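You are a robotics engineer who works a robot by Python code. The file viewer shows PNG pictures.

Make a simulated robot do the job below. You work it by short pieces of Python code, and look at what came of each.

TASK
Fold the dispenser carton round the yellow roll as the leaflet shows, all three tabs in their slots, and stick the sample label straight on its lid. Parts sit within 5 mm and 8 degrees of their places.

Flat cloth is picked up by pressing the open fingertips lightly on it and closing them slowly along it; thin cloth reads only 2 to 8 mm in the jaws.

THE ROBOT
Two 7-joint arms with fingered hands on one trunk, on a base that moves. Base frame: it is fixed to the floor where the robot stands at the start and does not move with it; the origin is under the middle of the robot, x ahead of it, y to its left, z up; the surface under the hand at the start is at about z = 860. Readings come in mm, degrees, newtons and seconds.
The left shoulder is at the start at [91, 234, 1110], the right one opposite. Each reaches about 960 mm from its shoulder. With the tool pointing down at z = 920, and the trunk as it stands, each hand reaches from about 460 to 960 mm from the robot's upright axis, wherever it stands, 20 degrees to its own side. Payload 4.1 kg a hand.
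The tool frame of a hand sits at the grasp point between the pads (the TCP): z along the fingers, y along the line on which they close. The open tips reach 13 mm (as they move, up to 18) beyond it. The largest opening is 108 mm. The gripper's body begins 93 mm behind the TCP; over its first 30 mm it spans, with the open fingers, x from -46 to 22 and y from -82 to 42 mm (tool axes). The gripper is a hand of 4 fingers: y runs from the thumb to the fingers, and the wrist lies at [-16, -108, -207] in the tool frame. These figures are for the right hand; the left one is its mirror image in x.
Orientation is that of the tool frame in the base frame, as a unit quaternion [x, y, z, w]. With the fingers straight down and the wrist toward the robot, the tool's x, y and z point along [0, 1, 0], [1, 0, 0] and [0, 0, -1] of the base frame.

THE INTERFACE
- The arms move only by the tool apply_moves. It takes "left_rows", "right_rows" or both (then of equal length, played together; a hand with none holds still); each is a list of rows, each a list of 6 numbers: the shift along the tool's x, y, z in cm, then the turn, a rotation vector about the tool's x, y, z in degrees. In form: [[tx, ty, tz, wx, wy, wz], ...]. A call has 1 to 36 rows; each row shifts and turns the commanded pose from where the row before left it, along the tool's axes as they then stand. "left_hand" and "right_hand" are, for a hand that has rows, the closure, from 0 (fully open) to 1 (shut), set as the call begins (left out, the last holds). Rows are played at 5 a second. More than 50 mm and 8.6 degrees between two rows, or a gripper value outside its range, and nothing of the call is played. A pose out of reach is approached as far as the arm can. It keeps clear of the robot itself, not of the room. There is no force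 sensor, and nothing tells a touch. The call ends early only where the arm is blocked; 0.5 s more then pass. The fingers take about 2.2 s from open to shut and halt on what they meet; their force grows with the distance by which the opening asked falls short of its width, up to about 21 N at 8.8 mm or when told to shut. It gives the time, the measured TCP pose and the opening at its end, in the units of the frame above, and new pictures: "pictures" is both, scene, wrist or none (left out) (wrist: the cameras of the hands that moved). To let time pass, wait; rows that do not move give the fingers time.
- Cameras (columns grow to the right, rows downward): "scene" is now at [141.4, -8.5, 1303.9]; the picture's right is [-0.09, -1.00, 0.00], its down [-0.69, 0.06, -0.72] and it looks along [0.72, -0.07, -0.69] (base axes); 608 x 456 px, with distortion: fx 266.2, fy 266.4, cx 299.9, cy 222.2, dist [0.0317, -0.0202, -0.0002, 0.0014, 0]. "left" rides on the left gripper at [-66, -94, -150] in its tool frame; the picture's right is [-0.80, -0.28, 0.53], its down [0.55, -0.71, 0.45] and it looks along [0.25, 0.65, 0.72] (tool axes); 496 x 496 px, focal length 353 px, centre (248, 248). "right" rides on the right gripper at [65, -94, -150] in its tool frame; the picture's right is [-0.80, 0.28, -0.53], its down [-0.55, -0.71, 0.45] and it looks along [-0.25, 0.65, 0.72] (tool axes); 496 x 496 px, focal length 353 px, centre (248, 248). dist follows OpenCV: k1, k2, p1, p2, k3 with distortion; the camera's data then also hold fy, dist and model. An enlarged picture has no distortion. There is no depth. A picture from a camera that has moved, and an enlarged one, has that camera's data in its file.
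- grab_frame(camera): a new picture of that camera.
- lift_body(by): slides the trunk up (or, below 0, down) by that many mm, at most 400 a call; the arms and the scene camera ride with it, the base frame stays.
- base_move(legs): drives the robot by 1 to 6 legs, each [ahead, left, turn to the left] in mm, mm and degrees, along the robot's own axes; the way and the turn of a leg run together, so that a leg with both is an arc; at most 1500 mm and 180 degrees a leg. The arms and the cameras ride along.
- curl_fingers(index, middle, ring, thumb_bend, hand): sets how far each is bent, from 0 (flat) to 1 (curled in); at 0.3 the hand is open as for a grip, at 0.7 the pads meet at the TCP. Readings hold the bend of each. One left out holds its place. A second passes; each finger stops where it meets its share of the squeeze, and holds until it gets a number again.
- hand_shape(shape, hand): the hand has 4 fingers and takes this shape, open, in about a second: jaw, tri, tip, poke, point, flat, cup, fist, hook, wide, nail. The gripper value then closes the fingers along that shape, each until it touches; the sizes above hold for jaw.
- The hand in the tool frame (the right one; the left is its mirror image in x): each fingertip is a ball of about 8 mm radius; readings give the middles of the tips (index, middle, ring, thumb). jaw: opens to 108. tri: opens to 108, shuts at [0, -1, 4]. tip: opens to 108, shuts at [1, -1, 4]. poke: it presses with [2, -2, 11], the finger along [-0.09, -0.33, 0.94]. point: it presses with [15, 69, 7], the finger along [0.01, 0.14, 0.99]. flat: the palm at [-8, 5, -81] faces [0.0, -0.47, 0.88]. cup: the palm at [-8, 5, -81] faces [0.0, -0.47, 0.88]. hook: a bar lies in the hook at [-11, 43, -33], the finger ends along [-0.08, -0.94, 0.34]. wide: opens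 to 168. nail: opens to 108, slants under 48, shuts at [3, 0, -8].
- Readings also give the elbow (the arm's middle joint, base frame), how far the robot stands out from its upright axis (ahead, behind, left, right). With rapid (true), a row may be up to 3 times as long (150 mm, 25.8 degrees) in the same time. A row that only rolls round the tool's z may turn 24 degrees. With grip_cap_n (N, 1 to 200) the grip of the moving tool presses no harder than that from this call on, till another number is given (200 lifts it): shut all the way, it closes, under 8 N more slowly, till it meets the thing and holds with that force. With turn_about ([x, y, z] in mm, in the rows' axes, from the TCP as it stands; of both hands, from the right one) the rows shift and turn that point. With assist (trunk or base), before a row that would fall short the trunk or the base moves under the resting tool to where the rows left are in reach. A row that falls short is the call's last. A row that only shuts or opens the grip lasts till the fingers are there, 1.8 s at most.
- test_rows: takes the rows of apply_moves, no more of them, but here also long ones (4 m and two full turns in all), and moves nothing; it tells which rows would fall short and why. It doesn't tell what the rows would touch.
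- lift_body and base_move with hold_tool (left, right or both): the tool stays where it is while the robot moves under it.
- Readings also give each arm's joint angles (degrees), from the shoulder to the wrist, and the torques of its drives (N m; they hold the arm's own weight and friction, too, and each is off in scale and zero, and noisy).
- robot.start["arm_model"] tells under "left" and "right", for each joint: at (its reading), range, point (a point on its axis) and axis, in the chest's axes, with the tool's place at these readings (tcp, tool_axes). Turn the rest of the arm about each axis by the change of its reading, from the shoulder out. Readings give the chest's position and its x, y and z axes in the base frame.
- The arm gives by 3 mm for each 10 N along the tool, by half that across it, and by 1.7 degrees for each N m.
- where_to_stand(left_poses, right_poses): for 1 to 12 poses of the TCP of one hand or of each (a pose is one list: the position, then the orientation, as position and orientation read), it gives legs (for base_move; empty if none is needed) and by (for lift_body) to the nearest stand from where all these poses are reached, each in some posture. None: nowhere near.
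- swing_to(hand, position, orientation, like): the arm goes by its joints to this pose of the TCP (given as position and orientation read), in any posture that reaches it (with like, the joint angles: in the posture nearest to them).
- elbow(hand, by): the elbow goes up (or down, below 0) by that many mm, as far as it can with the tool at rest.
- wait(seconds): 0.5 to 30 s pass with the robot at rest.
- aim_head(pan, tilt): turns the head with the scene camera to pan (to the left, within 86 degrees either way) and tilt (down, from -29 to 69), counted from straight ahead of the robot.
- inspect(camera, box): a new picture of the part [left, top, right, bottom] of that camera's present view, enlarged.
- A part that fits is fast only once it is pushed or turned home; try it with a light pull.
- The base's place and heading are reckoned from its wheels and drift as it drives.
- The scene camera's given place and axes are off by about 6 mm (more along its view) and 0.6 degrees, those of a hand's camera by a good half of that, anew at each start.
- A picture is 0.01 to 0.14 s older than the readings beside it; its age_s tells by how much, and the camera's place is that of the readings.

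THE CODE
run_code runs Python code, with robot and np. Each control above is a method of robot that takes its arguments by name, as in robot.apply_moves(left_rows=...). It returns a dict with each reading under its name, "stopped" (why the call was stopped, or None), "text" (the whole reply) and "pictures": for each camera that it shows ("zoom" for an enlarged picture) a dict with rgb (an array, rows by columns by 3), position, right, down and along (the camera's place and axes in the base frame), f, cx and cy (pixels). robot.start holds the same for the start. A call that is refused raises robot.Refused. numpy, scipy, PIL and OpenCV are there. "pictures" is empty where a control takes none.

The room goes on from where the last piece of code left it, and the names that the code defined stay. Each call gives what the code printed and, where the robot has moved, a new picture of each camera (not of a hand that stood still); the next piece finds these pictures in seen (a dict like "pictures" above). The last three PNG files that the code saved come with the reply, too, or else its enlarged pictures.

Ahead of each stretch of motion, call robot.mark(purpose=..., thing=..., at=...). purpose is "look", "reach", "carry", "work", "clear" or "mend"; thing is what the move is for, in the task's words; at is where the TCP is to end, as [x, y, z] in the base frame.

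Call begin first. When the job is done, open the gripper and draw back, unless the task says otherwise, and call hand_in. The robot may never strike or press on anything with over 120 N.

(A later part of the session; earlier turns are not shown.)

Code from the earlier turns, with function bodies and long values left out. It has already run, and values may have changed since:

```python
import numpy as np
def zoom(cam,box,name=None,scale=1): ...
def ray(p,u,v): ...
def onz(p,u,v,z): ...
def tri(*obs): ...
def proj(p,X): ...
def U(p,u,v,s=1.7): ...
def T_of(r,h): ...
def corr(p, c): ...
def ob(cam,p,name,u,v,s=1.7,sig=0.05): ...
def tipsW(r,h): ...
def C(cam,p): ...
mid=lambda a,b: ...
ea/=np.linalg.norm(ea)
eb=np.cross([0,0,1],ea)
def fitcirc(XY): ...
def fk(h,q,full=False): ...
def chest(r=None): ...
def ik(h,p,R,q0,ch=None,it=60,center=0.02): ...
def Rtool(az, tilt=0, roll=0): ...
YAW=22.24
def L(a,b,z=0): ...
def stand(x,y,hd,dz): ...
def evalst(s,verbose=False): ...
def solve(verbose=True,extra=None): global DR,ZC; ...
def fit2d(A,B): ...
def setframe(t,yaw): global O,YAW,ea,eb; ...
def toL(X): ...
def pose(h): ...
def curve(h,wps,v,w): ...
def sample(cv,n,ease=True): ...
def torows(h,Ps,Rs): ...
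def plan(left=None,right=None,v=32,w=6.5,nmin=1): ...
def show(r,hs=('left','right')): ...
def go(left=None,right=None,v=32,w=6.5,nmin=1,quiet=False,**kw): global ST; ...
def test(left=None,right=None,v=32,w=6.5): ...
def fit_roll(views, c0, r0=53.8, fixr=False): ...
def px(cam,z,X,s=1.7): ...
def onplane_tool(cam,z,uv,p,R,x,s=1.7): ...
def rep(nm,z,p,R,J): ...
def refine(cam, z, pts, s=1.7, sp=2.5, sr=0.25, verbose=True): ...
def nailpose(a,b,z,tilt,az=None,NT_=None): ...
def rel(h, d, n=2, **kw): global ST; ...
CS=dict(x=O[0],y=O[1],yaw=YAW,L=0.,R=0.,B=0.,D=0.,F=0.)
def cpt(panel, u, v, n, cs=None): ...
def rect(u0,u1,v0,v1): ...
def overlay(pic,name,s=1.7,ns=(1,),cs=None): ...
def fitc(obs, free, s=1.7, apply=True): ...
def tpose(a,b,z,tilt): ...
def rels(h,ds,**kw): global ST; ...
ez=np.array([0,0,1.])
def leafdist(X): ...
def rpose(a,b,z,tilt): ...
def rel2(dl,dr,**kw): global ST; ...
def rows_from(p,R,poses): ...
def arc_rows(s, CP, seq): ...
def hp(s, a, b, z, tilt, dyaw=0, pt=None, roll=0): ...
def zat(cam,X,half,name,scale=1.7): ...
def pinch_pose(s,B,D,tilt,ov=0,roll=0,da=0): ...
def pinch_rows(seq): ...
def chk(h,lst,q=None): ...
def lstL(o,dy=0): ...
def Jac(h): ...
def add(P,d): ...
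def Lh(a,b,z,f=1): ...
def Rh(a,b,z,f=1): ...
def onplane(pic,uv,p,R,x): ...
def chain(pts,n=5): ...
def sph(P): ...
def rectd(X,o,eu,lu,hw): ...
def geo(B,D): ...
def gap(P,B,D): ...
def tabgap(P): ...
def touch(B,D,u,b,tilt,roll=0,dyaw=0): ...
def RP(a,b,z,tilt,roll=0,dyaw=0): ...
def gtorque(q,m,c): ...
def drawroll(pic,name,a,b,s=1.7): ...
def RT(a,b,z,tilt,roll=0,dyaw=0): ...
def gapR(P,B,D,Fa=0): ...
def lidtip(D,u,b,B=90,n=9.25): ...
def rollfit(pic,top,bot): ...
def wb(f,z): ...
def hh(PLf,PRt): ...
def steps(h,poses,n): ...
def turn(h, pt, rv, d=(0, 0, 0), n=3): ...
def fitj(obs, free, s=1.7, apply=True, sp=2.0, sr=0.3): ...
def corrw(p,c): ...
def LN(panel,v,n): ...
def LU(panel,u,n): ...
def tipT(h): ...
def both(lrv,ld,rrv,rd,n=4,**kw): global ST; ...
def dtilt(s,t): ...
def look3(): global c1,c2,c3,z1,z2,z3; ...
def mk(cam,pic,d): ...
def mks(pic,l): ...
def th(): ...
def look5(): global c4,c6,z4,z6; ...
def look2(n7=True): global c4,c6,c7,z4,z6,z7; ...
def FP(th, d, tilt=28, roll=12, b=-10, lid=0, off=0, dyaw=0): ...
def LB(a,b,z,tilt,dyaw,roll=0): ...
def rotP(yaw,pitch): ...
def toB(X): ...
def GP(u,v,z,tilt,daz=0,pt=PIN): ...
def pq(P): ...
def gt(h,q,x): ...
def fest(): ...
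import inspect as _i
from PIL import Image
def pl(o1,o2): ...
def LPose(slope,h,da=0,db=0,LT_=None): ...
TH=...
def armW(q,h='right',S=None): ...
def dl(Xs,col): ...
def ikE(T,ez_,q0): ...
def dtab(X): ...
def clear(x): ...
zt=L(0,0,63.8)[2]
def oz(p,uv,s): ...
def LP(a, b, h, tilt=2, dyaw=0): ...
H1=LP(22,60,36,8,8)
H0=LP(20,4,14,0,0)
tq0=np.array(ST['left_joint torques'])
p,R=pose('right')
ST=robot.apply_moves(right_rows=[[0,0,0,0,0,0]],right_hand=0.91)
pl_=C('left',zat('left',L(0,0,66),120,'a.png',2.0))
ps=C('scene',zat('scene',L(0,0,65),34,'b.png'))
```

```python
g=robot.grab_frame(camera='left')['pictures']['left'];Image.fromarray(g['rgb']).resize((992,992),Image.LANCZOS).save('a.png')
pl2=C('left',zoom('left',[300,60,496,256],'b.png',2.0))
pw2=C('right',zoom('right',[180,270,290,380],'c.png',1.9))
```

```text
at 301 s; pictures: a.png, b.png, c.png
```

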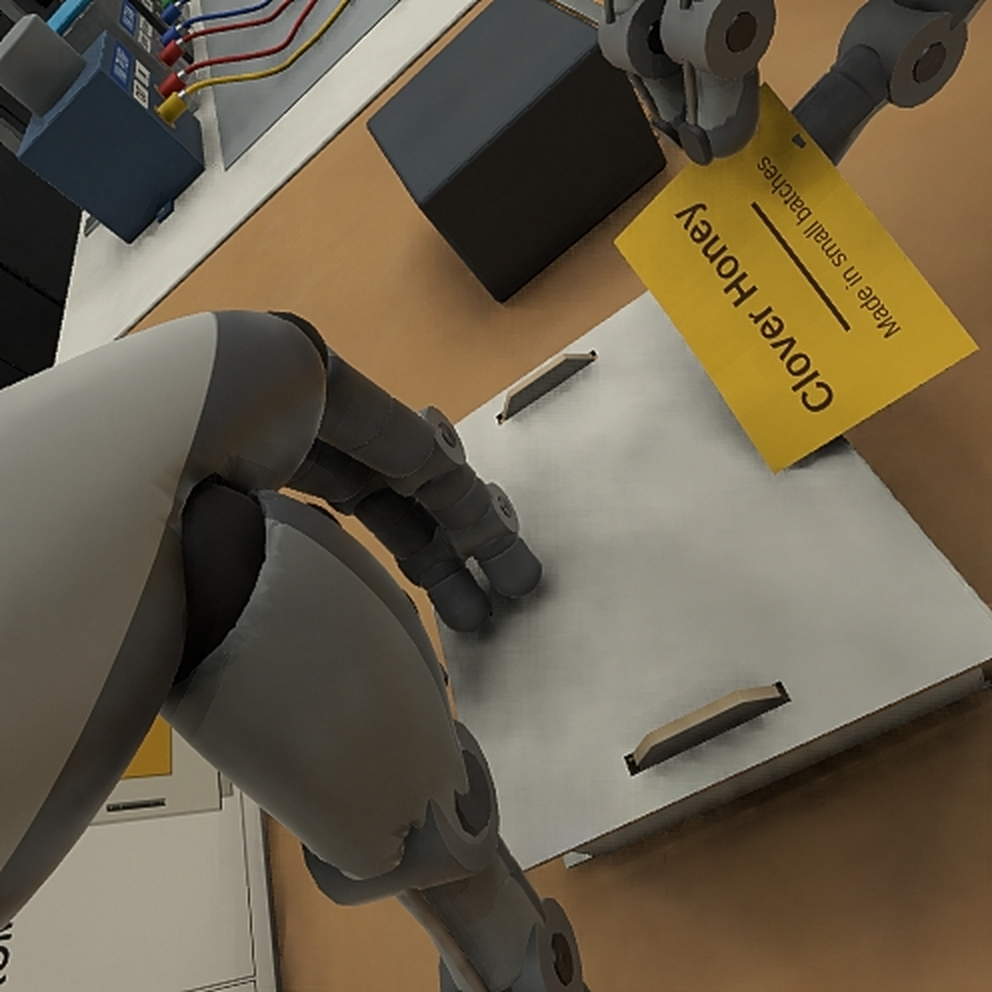

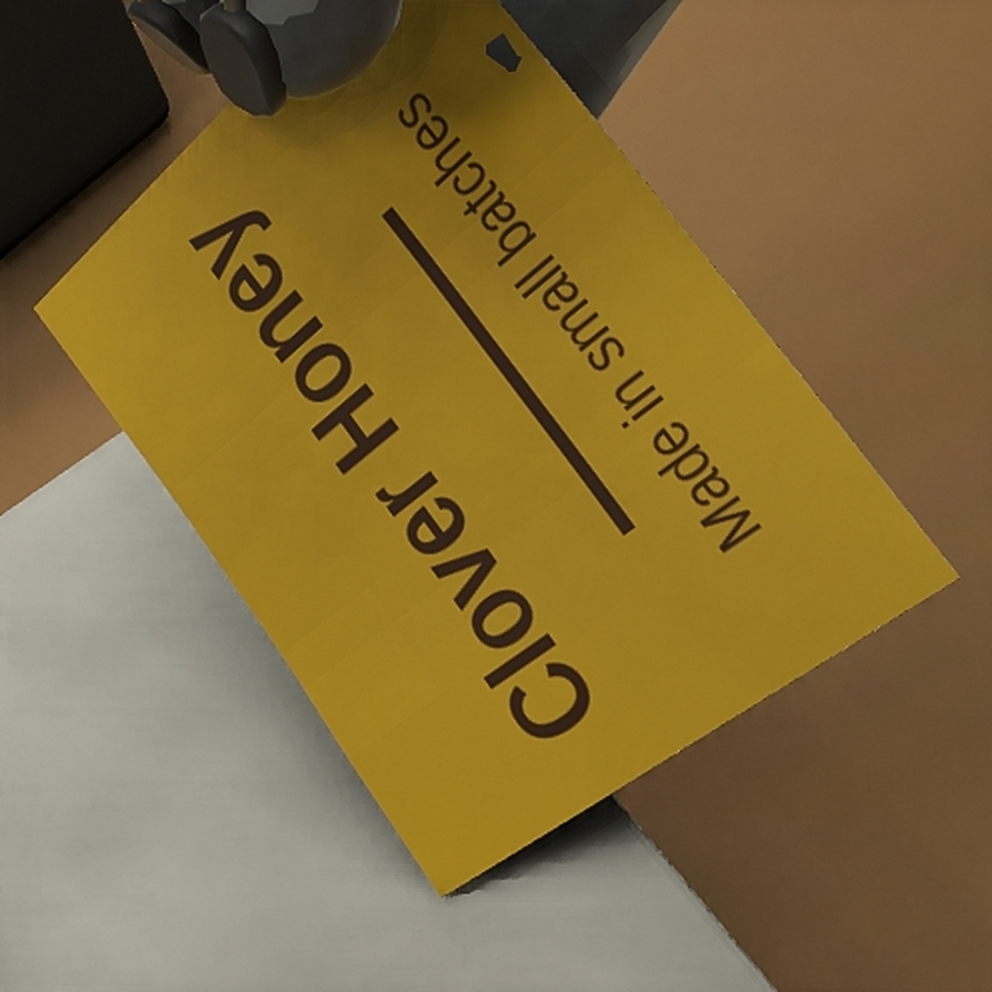

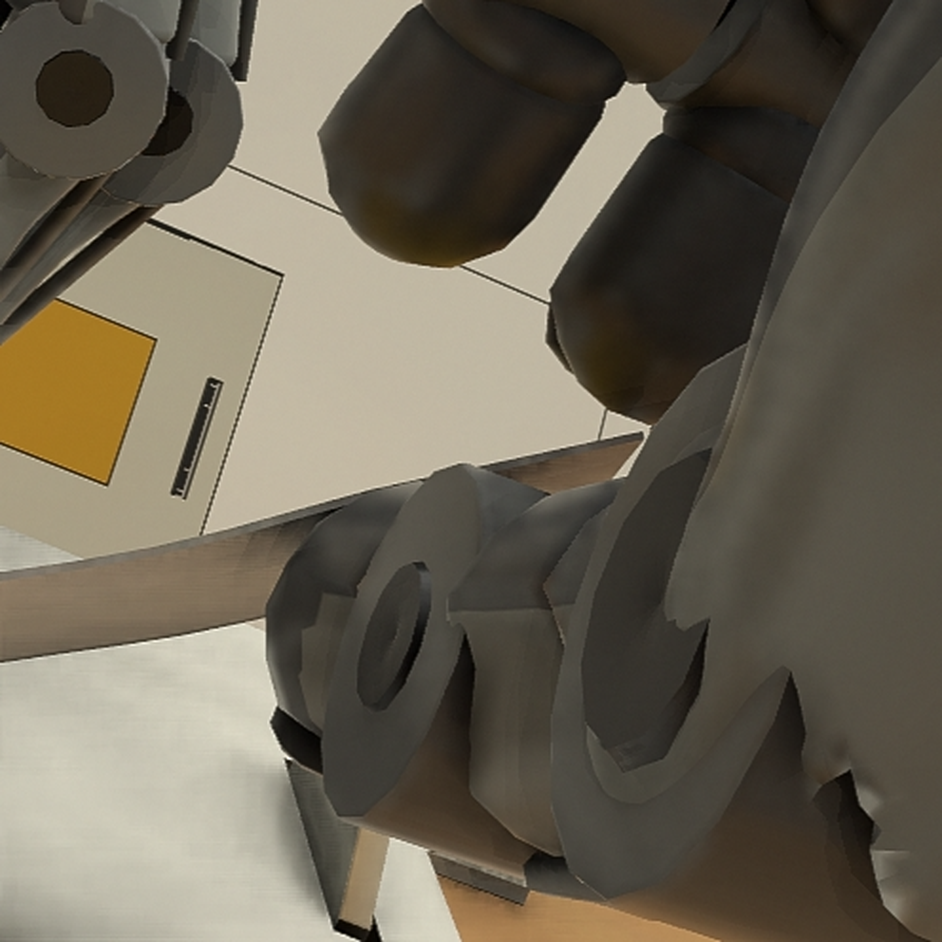

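```python
robot.mark(purpose='mend',thing='sample label',at=[float(x) for x in pose('right')[0]])
ST=robot.apply_moves(right_rows=[[0,0,0,0,0,0]],right_hand=1.0,grip_cap_n=7);show(ST,['right'])
pl_=C('left',zoom('left',[220,10,496,286],'a.png',2.0))
ps=C('scene',zat('scene',L(-20,0,75),38,'b.png'))
pw=C('right',zoom('right',[20,210,290,480],'c.png',1.9))
```

```text
t 302.4 stopped: None
right [ 508.  -197.5  982.6] L [-93.2  -35.55 121.3 ] open 7.0 tri q [33.9, 28.1, -67.5, 116.3, -49.2, -98.2, 90.3] elbow [344.6, -561.9, 930.3]
   tips L [[-87.8, -26.5, 124.9], [-87.6, -45.7, 119.5], [-144.9, -67.9, 148.1], [-99.9, -34.0, 108.0]] tool [[9.3, 5.2, 3.1], [-10.4, 3.0, 4.4], [-26.9, -7.2, -60.5], [-0.2, -14.7, 2.8]]
at 302 s; pictures: scene, right, a.png, b.png, c.png
```

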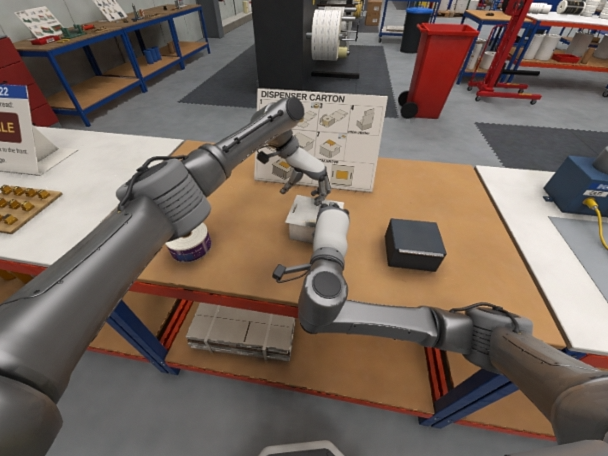

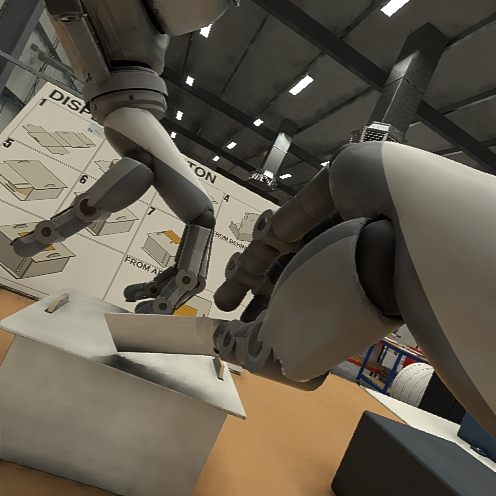

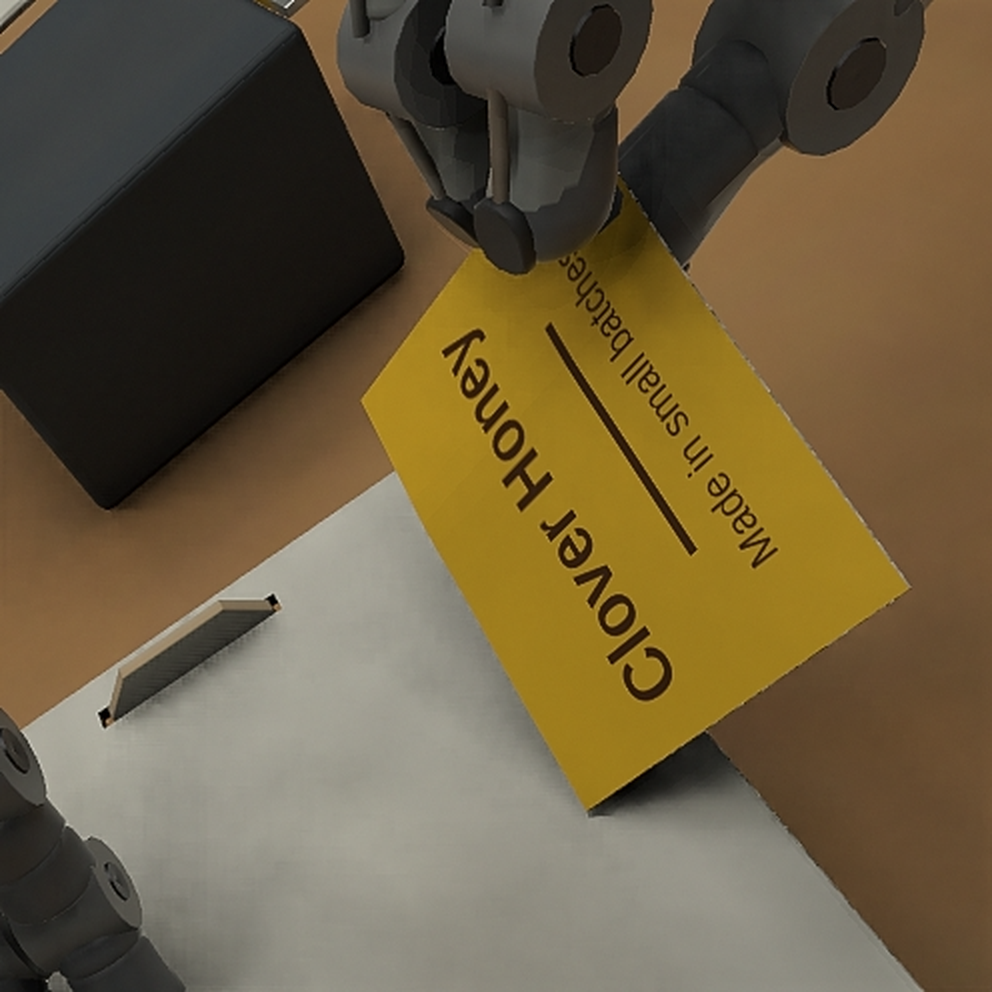

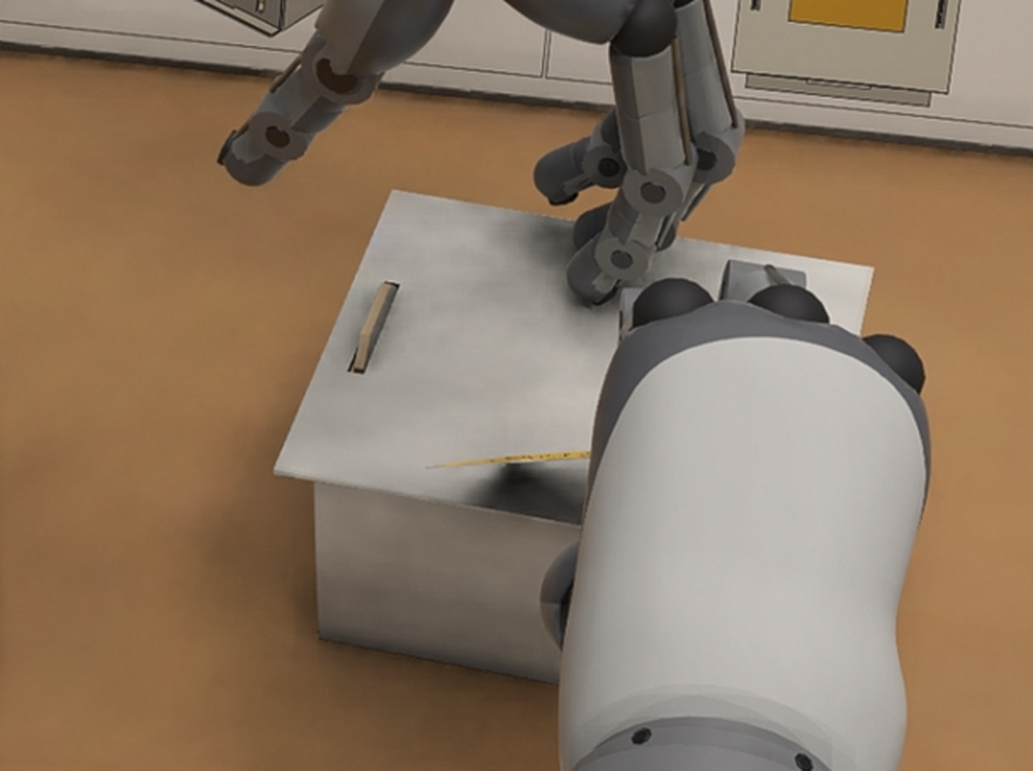

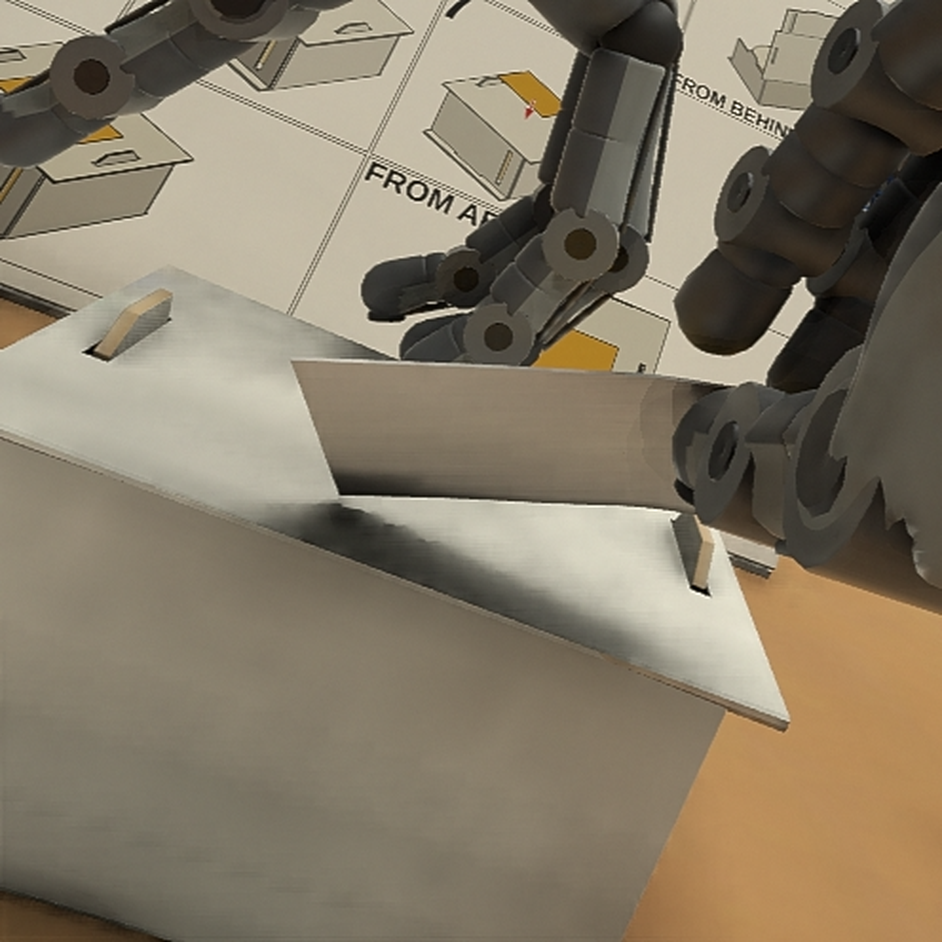

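```python
ST=robot.wait(seconds=0.5);show(ST,['right'])
pl_=C('left',zoom('left',[220,10,496,286],'a.png',2.0))
ps=C('scene',zat('scene',L(-20,0,75),38,'b.png'))
pw=C('right',zoom('right',[20,210,290,480],'c.png',1.9))
```

```text
t 302.9 stopped: None
right [ 508.6 -196.6  981.2] L [-92.52 -34.71 119.9 ] open 3.0 tri q [33.9, 28.1, -67.5, 116.3, -49.2, -98.2, 90.3] elbow [344.6, -561.9, 930.3]
   tips L [[-86.1, -26.0, 122.3], [-88.5, -45.1, 118.5], [-147.7, -67.5, 149.4], [-97.5, -32.3, 110.7]] tool [[8.8, 4.9, 4.6], [-10.6, 2.4, 2.9], [-26.9, -7.1, -64.9], [1.2, -10.5, 1.8]]
at 303 s; pictures: scene, right, a.png, b.png, c.png
```

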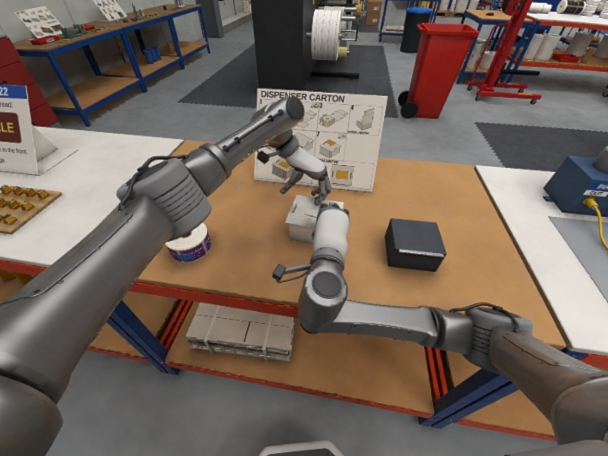

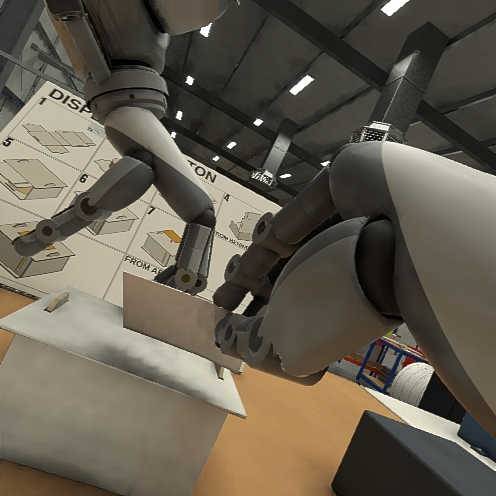

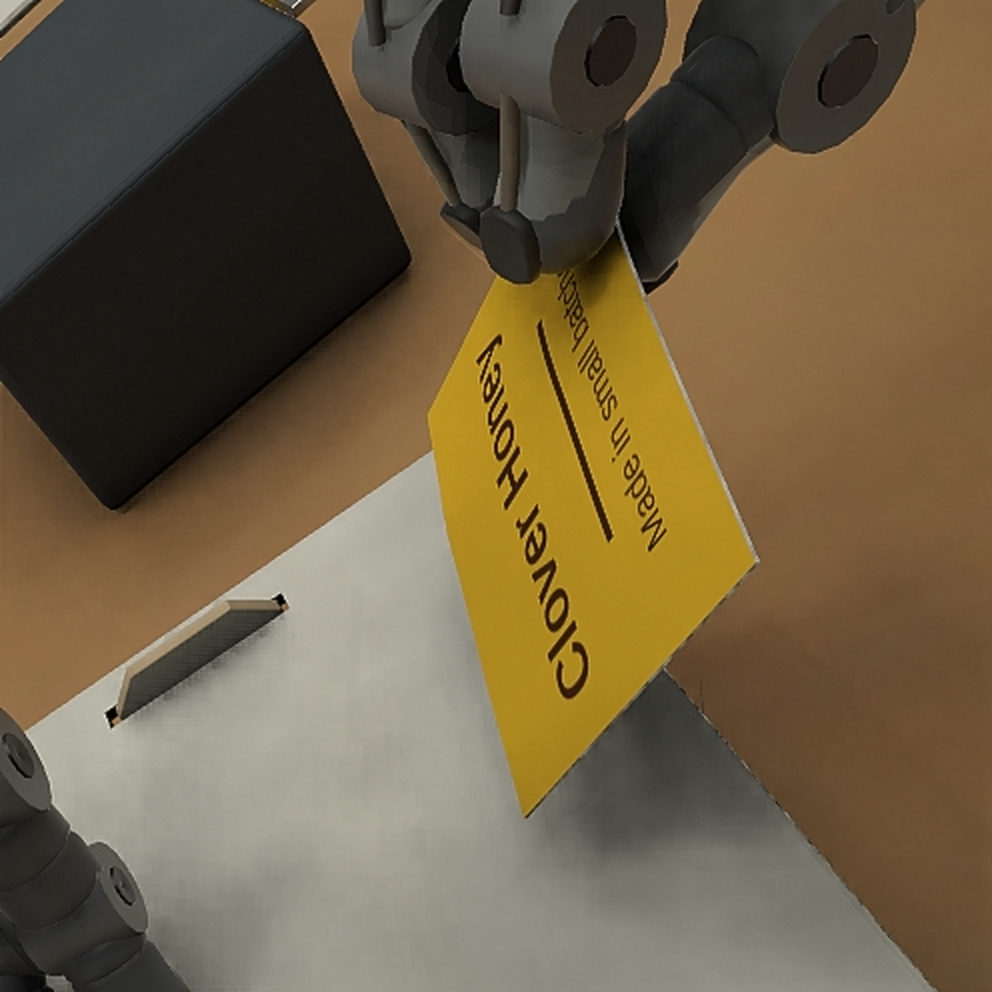

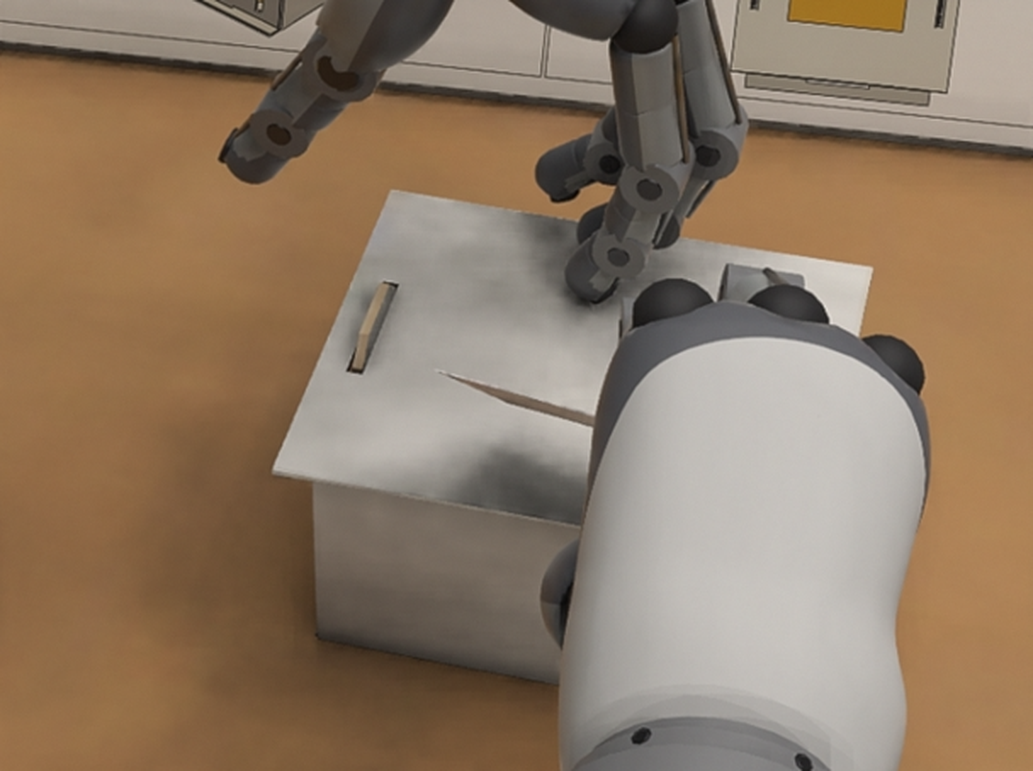

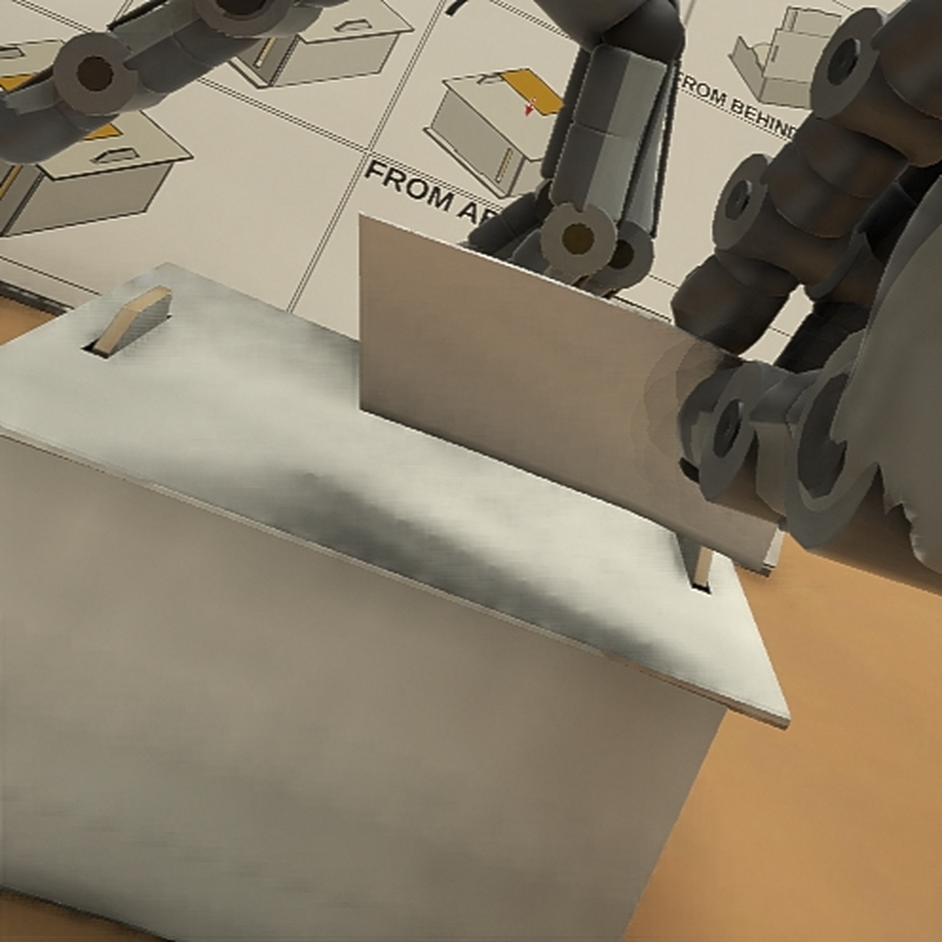

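```python
r=robot.grab_frame(camera='right');print({k:r.get(k) for k in ('time_s','right_opening','right_fingertips','left_fingertips')}, r['text'][:200])
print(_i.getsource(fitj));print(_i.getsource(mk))
pl_=C('left',zoom('left',[220,10,496,286],'a.png',2.0))
pl2=C('left',zoom('left',[246,246,496,496],'b.png',2.0))
ps=C('scene',zat('scene',L(-20,0,75),38))
pw=C('right',zoom('right',[20,210,290,480],'c.png',1.9))
```

```text
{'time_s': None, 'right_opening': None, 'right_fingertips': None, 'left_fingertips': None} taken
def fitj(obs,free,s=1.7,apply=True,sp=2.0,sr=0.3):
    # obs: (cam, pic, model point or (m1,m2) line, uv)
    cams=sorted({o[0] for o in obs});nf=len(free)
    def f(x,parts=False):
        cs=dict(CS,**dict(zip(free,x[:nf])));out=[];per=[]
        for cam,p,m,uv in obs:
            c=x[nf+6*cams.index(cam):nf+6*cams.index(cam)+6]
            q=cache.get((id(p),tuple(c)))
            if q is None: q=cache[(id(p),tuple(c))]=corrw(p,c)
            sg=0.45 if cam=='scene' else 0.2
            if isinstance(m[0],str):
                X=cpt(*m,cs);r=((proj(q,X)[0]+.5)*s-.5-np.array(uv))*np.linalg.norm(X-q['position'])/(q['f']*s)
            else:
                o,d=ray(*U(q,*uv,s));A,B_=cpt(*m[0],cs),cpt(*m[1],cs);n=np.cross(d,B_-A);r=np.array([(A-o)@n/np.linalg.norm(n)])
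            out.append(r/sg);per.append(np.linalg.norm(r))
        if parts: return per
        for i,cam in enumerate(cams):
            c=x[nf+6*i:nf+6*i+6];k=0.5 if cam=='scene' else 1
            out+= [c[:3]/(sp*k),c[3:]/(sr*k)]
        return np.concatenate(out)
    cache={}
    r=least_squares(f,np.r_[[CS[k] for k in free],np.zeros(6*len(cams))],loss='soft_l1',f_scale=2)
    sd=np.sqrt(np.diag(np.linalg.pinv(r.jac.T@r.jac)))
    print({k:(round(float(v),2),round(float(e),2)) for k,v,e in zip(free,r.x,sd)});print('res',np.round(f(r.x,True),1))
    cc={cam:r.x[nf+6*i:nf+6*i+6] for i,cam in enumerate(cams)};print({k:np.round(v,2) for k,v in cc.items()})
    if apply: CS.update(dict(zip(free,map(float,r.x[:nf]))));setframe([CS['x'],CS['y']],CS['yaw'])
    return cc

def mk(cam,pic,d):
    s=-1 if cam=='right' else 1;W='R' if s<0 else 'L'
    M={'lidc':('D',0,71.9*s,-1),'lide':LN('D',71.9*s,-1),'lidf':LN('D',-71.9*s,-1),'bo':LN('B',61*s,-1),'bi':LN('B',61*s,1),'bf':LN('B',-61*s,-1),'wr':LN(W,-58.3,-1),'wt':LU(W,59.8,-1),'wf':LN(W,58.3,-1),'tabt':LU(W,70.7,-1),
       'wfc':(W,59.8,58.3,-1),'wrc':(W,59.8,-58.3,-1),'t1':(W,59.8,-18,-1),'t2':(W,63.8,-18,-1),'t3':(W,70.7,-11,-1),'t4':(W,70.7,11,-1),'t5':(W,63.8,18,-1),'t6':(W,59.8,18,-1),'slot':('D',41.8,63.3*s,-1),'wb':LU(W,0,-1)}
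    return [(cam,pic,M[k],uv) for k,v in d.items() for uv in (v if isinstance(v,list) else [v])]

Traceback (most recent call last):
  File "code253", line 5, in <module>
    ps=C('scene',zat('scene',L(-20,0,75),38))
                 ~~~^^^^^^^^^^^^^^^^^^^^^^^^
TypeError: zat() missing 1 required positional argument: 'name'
at 303 s; pictures: a.png, b.png
```

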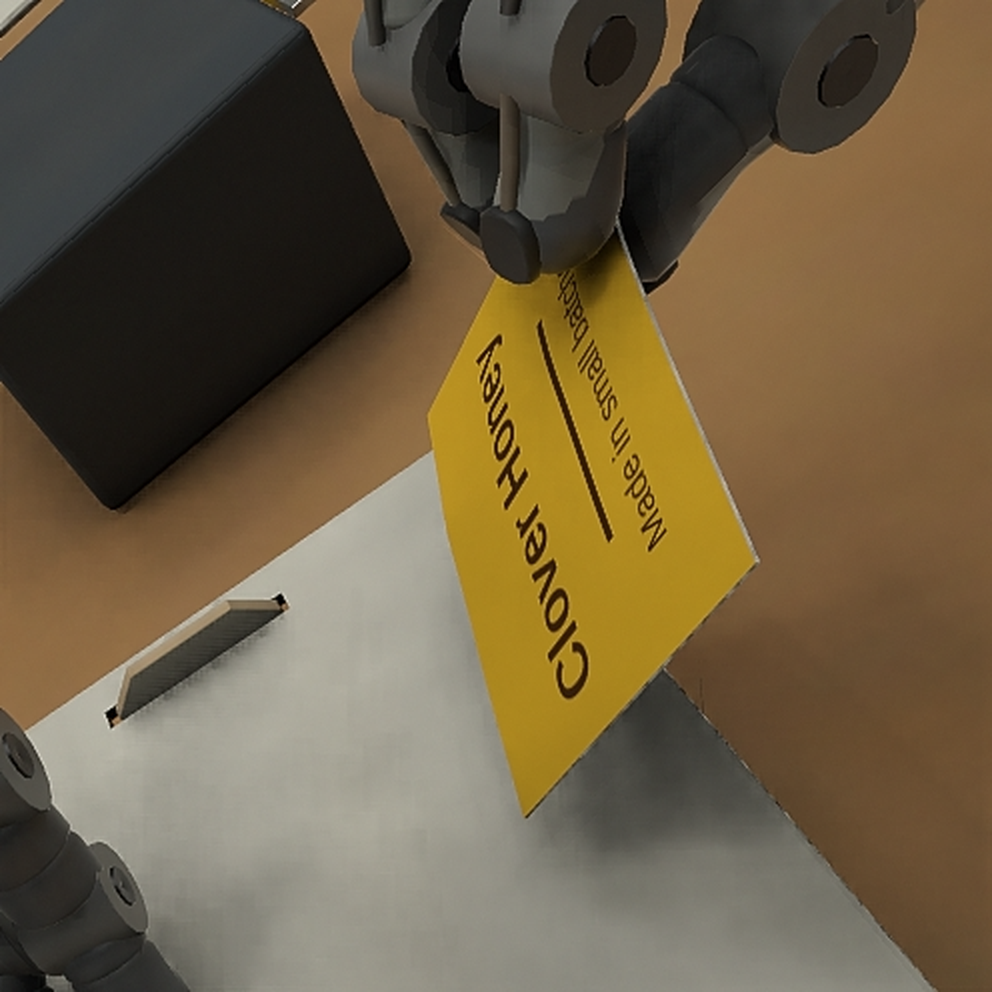

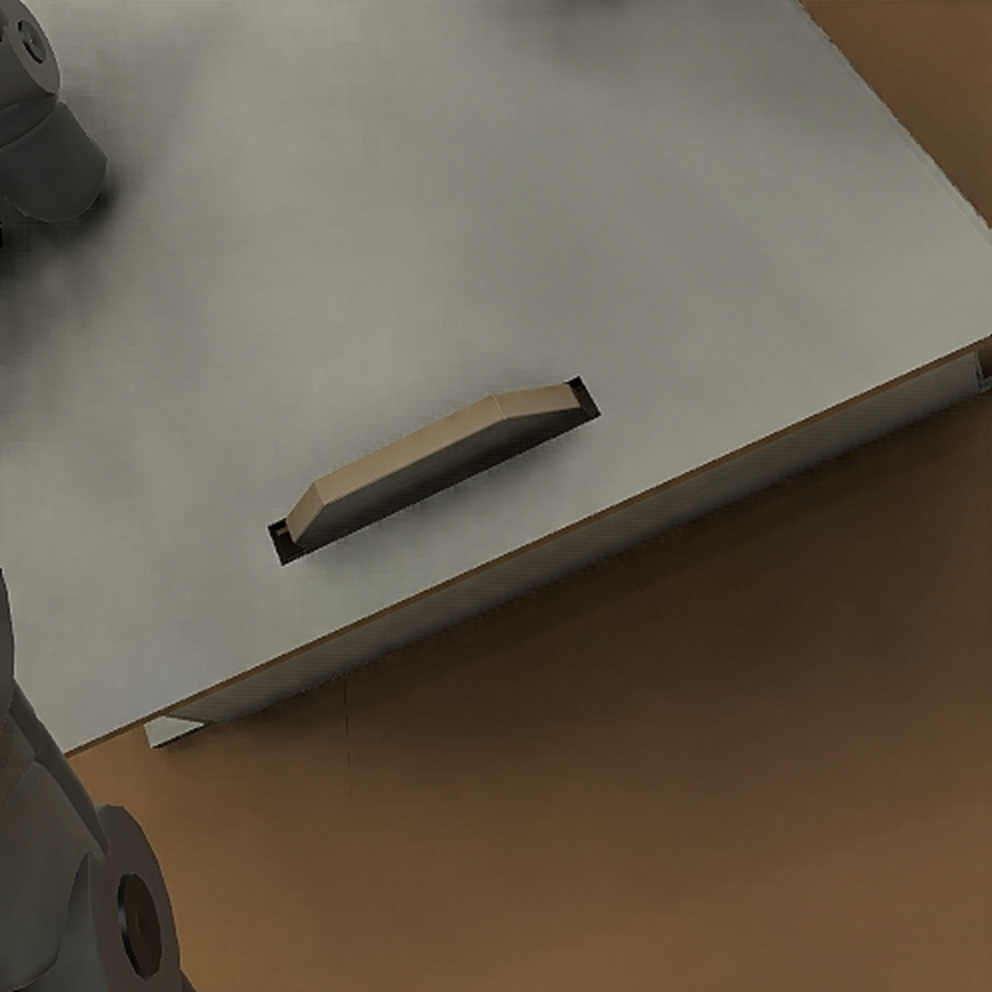

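```python
ps=C('scene',zat('scene',L(-20,0,75),38,None));pw=C('right',zoom('right',[20,210,290,480]))
def fit2(M,X):
    M=np.array(M,float);X=np.array(X,float);m,x=M.mean(0),X.mean(0);A=M-m;B=X-x
    th=np.arctan2((A[:,0]*B[:,1]-A[:,1]*B[:,0]).sum(),(A*B).sum());Rz=np.array([[np.cos(th),-np.sin(th)],[np.sin(th),np.cos(th)]])
    t=x-Rz@m;return t,np.degrees(th),np.round(np.linalg.norm(M@Rz.T+t-X,axis=1),1)
def ozz(p,uv,s): return toL(onz(*U(p,*uv,s),zt))[:2]
Ml=[(-19.6,59.1),(-19.6,63.3),(20.4,63.3),(20.4,59.1),(20.4,-59.1),(20.4,-63.3),(-19.6,-63.3),(-19.6,-59.1)]
Xl=[ozz(pl2,u,2) for u in [(580,376),(601,415),(283,565),(267,526)]]+[ozz(pl_,u,2) for u in [(112,728),(105,712),(280,593),(289,606)]]
print('left',fit2(Ml,Xl))
print('scene',fit2([(62.3,71.9),(-61,71.9),(62.3,-71.9),(20.4,59.1),(-19.6,63.3)],[ozz(ps,u,1.7) for u in [(391,190),(272,470),(873,267),(398,284),(347,371)]]))
p,R=pose('right');LT2={}
for nm,obs in [('nl',[U(pl_,759,561,2),U(pw,360,213,1.9)]),('fl',[U(pl_,526,818,2),U(pw,360,409,1.9)]),('fr',[U(pl_,428,415,2),U(pw,757,571,1.9)]),('nlS',[U(pl_,759,561,2),U(pw,360,213,1.9),U(ps,437,371)])]:
    X,e=tri(*obs);LT2[nm]=R.T@(X-p);print(nm,np.round(toL(X),1),np.round(e,1),'tool',np.round(LT2[nm],1))
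print(np.linalg.norm(LT2['nl']-LT2['fl']),np.linalg.norm(LT2['fr']-LT2['fl']))
nr=LT2['fr']+LT2['nl']-LT2['fl'];ev=(LT2['fl']-LT2['fr'])/76;eu=(LT2['fl']-LT2['nl'])/50;en=np.cross(eu,ev)
print('tips in label',np.round([[(t-nr)@eu,(t-nr)@ev,(t-nr)@en] for t in np.array(ST['right_fingertips'])],1))
```

```text
left (array([-8.86, -2.34]), np.float64(-2.264383309184791), array([0.5, 0.3, 0.2, 0.6, 0.9, 0.3, 0.3, 0.1]))
scene (array([-8.94, -1.84]), np.float64(-2.054205677348186), array([0.4, 0.6, 0.1, 0.3, 0.8]))
nl [-73.1  26.8 113.1] [0.4 0.4] tool [59.4  0.3 26. ]
fl [-42.1  13.4  76.1] [0.4 0.4] tool [40.1 -8.6 71.4]
fr [-66.2 -58.4  82. ] [0.3 0.3] tool [-29.6 -11.4  41.1]
nlS [-73.2  26.7 113. ] [0.4 0.4 0.1] tool [59.3  0.2 26. ]
50.11149731580792 76.04484700154742
tips in label [[ -0.6  21.3   6.6]
 [  5.8   2.8   5.9]
 [-47.8 -39.6 -11.8]
 [  2.5  12.7  -8.2]]
at 303 s; pictures: 948_zoom.png, 949_zoom.png
```

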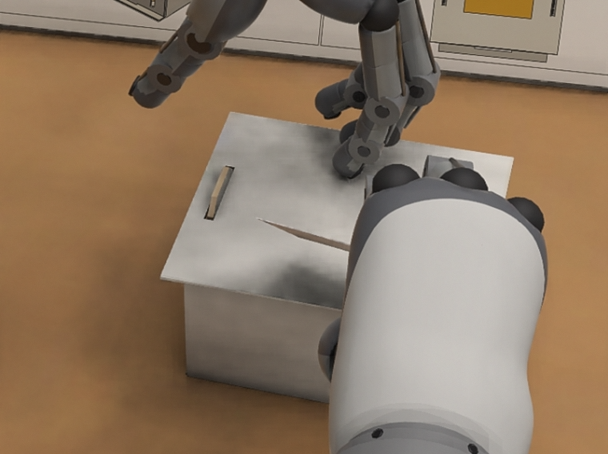

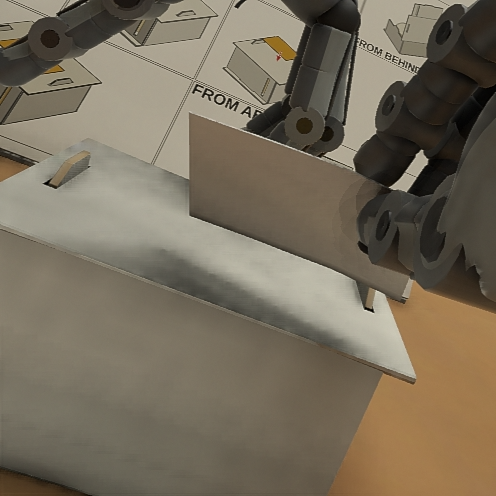

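```python
c_=L(-8.9,-2.1,0);CS.update(x=float(c_[0]),y=float(c_[1]),yaw=CS['yaw']-2.16);setframe([CS['x'],CS['y']],CS['yaw']);print(CS,YAW,ea,eb)
LT=dict(LT2);TH['tip']=([1.2,-10.5,1.8],8);TH['idx']=([8.8,4.9,4.6],8);TH['mid']=([-10.6,2.4,2.9],8);TH['PIPm']=([-10,36,-33],10);TH['DIPm']=([-10,17,-12],9.5);TH['PIPi']=([9,38,-33],10)
q=np.array(ST['right_joint angles'],float);off=pose('right')[0]-armW(q)[0]
for s in (38,42,46,50):
    p_,R_=LPose(s,0);print(s,'tcp',np.round(toL(p_),1),'tilt',round(90-np.degrees(np.arcsin(-R_[2,2])),1),'az',round(np.degrees(np.arctan2(R_[1,2],R_[0,2])),1),{k:(np.round(toL(p_+R_@np.array(v[0]))[:2]).tolist(),round(float(toL(p_+R_@np.array(v[0]))[2]-63.8-v[1]),1)) for k,v in TH.items()})
    x,e=ikE(LPose(s,-12,-10),935,q);print('   ',np.round(x),clear(x))
print(np.round(toL(tipsW(ST,'left')),1),ST['left_fingertips'])
```

```text
{'x': 588.763200650793, 'y': -156.23422729406565, 'yaw': 3.2646625569324614, 'L': 90.19950362370197, 'R': 90.31272142025216, 'B': 89.67168628245318, 'D': 90.28457532513706, 'F': 88.57451749077626} 3.2646625569324614 [1.   0.06 0.  ] [-0.06  1.    0.  ]
38 tcp [-13.1 -26.9  96.6] tilt 63.9 az 29.6 {'tip': ([-17.0, -25.0], 14.9), 'IP': ([-37.0, -35.0], 14.3), 'MCP': ([-66.0, -47.0], 15.3), 'ring': ([-62.0, -81.0], 48.0), 'cam': ([-201.0, -31.0], 5.9), 'body': ([-127.0, -81.0], 2.5), 'mid': ([-6.0, -35.0], 24.0), 'idx': ([-10.0, -17.0], 28.5), 'PIPm': ([-19.0, -48.0], 67.6), 'DIPm': ([-11.0, -40.0], 42.0), 'PIPi': ([-25.0, -30.0], 72.3)}
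    [ 27.  36. -60. 103. -64. -63. 111.] (np.float64(-16.9), np.float64(-12.5), 932)
42 tcp [-10.7 -26.9  99.2] tilt 60.3 az 30.6 {'tip': ([-15.0, -25.0], 17.8), 'IP': ([-35.0, -35.0], 18.6), 'MCP': ([-64.0, -47.0], 21.7), 'ring': ([-58.0, -81.0], 54.0), 'cam': ([-199.0, -31.0], 21.7), 'body': ([-127.0, -81.0], 13.1), 'mid': ([-3.0, -35.0], 26.1), 'idx': ([-8.0, -17.0], 30.9), 'PIPm': ([-14.0, -48.0], 70.5), 'DIPm': ([-7.0, -40.0], 44.5), 'PIPi': ([-19.0, -30.0], 75.7)}
    [ 27.  36. -59. 105. -58. -63. 107.] (np.float64(-1.1), np.float64(6.2), 932)
46 tcp [ -8.1 -26.9 101.6] tilt 56.8 az 31.7 {'tip': ([-13.0, -25.0], 20.6), 'IP': ([-33.0, -35.0], 22.8), 'MCP': ([-61.0, -47.0], 27.8), 'ring': ([-53.0, -81.0], 59.6), 'cam': ([-196.0, -31.0], 37.3), 'body': ([-125.0, -81.0], 23.7), 'mid': ([-1.0, -35.0], 28.0), 'idx': ([-5.0, -17.0], 33.1), 'PIPm': ([-8.0, -48.0], 73.1), 'DIPm': ([-4.0, -40.0], 46.6), 'PIPi': ([-13.0, -30.0], 78.6)}
    [ 27.  36. -58. 108. -52. -63. 103.] (np.float64(15.3), np.float64(25.9), 932)
50 tcp [ -5.4 -26.9 103.9] tilt 53.3 az 33.1 {'tip': ([-11.0, -25.0], 23.2), 'IP': ([-30.0, -35.0], 26.8), 'MCP': ([-58.0, -47.0], 33.8), 'ring': ([-48.0, -81.0], 65.0), 'cam': ([-191.0, -31.0], 52.6), 'body': ([-123.0, -81.0], 34.2), 'mid': ([2.0, -35.0], 29.8), 'idx': ([-2.0, -17.0], 35.1), 'PIPm': ([-2.0, -48.0], 75.2), 'DIPm': ([0.0, -40.0], 48.5), 'PIPi': ([-7.0, -30.0], 81.1)}
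    [ 28.  35. -56. 110. -45. -64. 100.] (np.float64(25.3), np.float64(42.3), 932)
[[ 26.    7.   73.5]
 [ 45.6   7.   73. ]
 [ 61.1  22.7  78.9]
 [ 41.  110.2  85.2]] [[-9.5, 20.0, 3.7], [10.1, 20.8, 4.2], [26.2, 5.8, -1.7], [9.9, -82.4, -8.6]]
at 303 s; pictures: none, as the robot has not moved
```

```python
W2=LPose(48,5,-0.3);W1=LPose(46,14,-30,-4)
H0=LP(32,4,28,0,0)
test(left=[H0],right=[W1,W2],v=15,w=4)
robot.mark(purpose='mend',thing='sample label',at=[float(x) for x in W2[0]])
pL,RL=pose('left')
go(left=[(pL+16*ez,RL),H0],right=[W1,W2],v=15,w=4);print(clear(np.array(ST['right_joint angles'],float)))
pl_=C('left',zoom('left',[200,130,480,410],'a.png',2.0))
ps=C('scene',zat('scene',L(0,0,65),34,'b.png'))
pw=C('right',zoom('right',[30,200,310,480],'c.png',1.9))
```

```text
8 every row is in reach
left fingertips at the last pose, as now bent (base frame): [[620.0, -149.0, 959.0], [639.0, -149.0, 959.0], [654.0, -133.0, 965.0], [634.0, -47.0, 971.0]]
right fingertips at the last pose, as now bent (base frame): [[586.0, -173.0, 973.0], [591.0, -191.0, 967.0], [545.0, -237.0, 995.0], [578.0, -183.0, 960.0]]
t 305.0 stopped: None
left [ 629.5 -129.1  961.5] L [ 42.22  24.77 100.2 ] open 90.0 fingers q [86.2, 6.0, -51.0, 28.0, 102.0, -84.0, -74.5] elbow [295.0, -26.7, 1200.9]
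   tips L [[33.3, 4.0, 94.8], [51.9, 3.7, 95.4], [68.4, 18.9, 101.7], [52.4, 107.1, 108.9]] tool [[-8.8, 20.8, 5.4], [9.8, 21.1, 4.7], [26.2, 5.8, -1.7], [9.9, -82.4, -8.6]]
right [ 584.3 -185.1  968.4] L [ -6.1  -28.56 107.1 ] open 0.2 tri q [35.8, 41.2, -65.4, 110.0, -44.0, -69.7, 107.7] elbow [373.5, -630.3, 986.4]
   tips L [[-4.0, -18.8, 109.6], [0.6, -35.2, 103.0], [-49.5, -81.5, 138.5], [-10.8, -26.8, 97.7]] tool [[8.8, 3.6, 3.9], [-9.2, 0.6, 4.5], [-27.4, -3.7, -70.0], [1.2, -10.3, 2.7]]
   err left [ 0.52 -0.   -3.8 ] [ 0.1   0.35 -0.17] rows 8
   err right [ 1.07 -1.64 -0.7 ] [-0.24 -0.17 -0.16] rows 8
(np.float64(39.0), np.float64(48.2), 979)
at 305 s; pictures: scene, right, left, a.png, b.png, c.png
```

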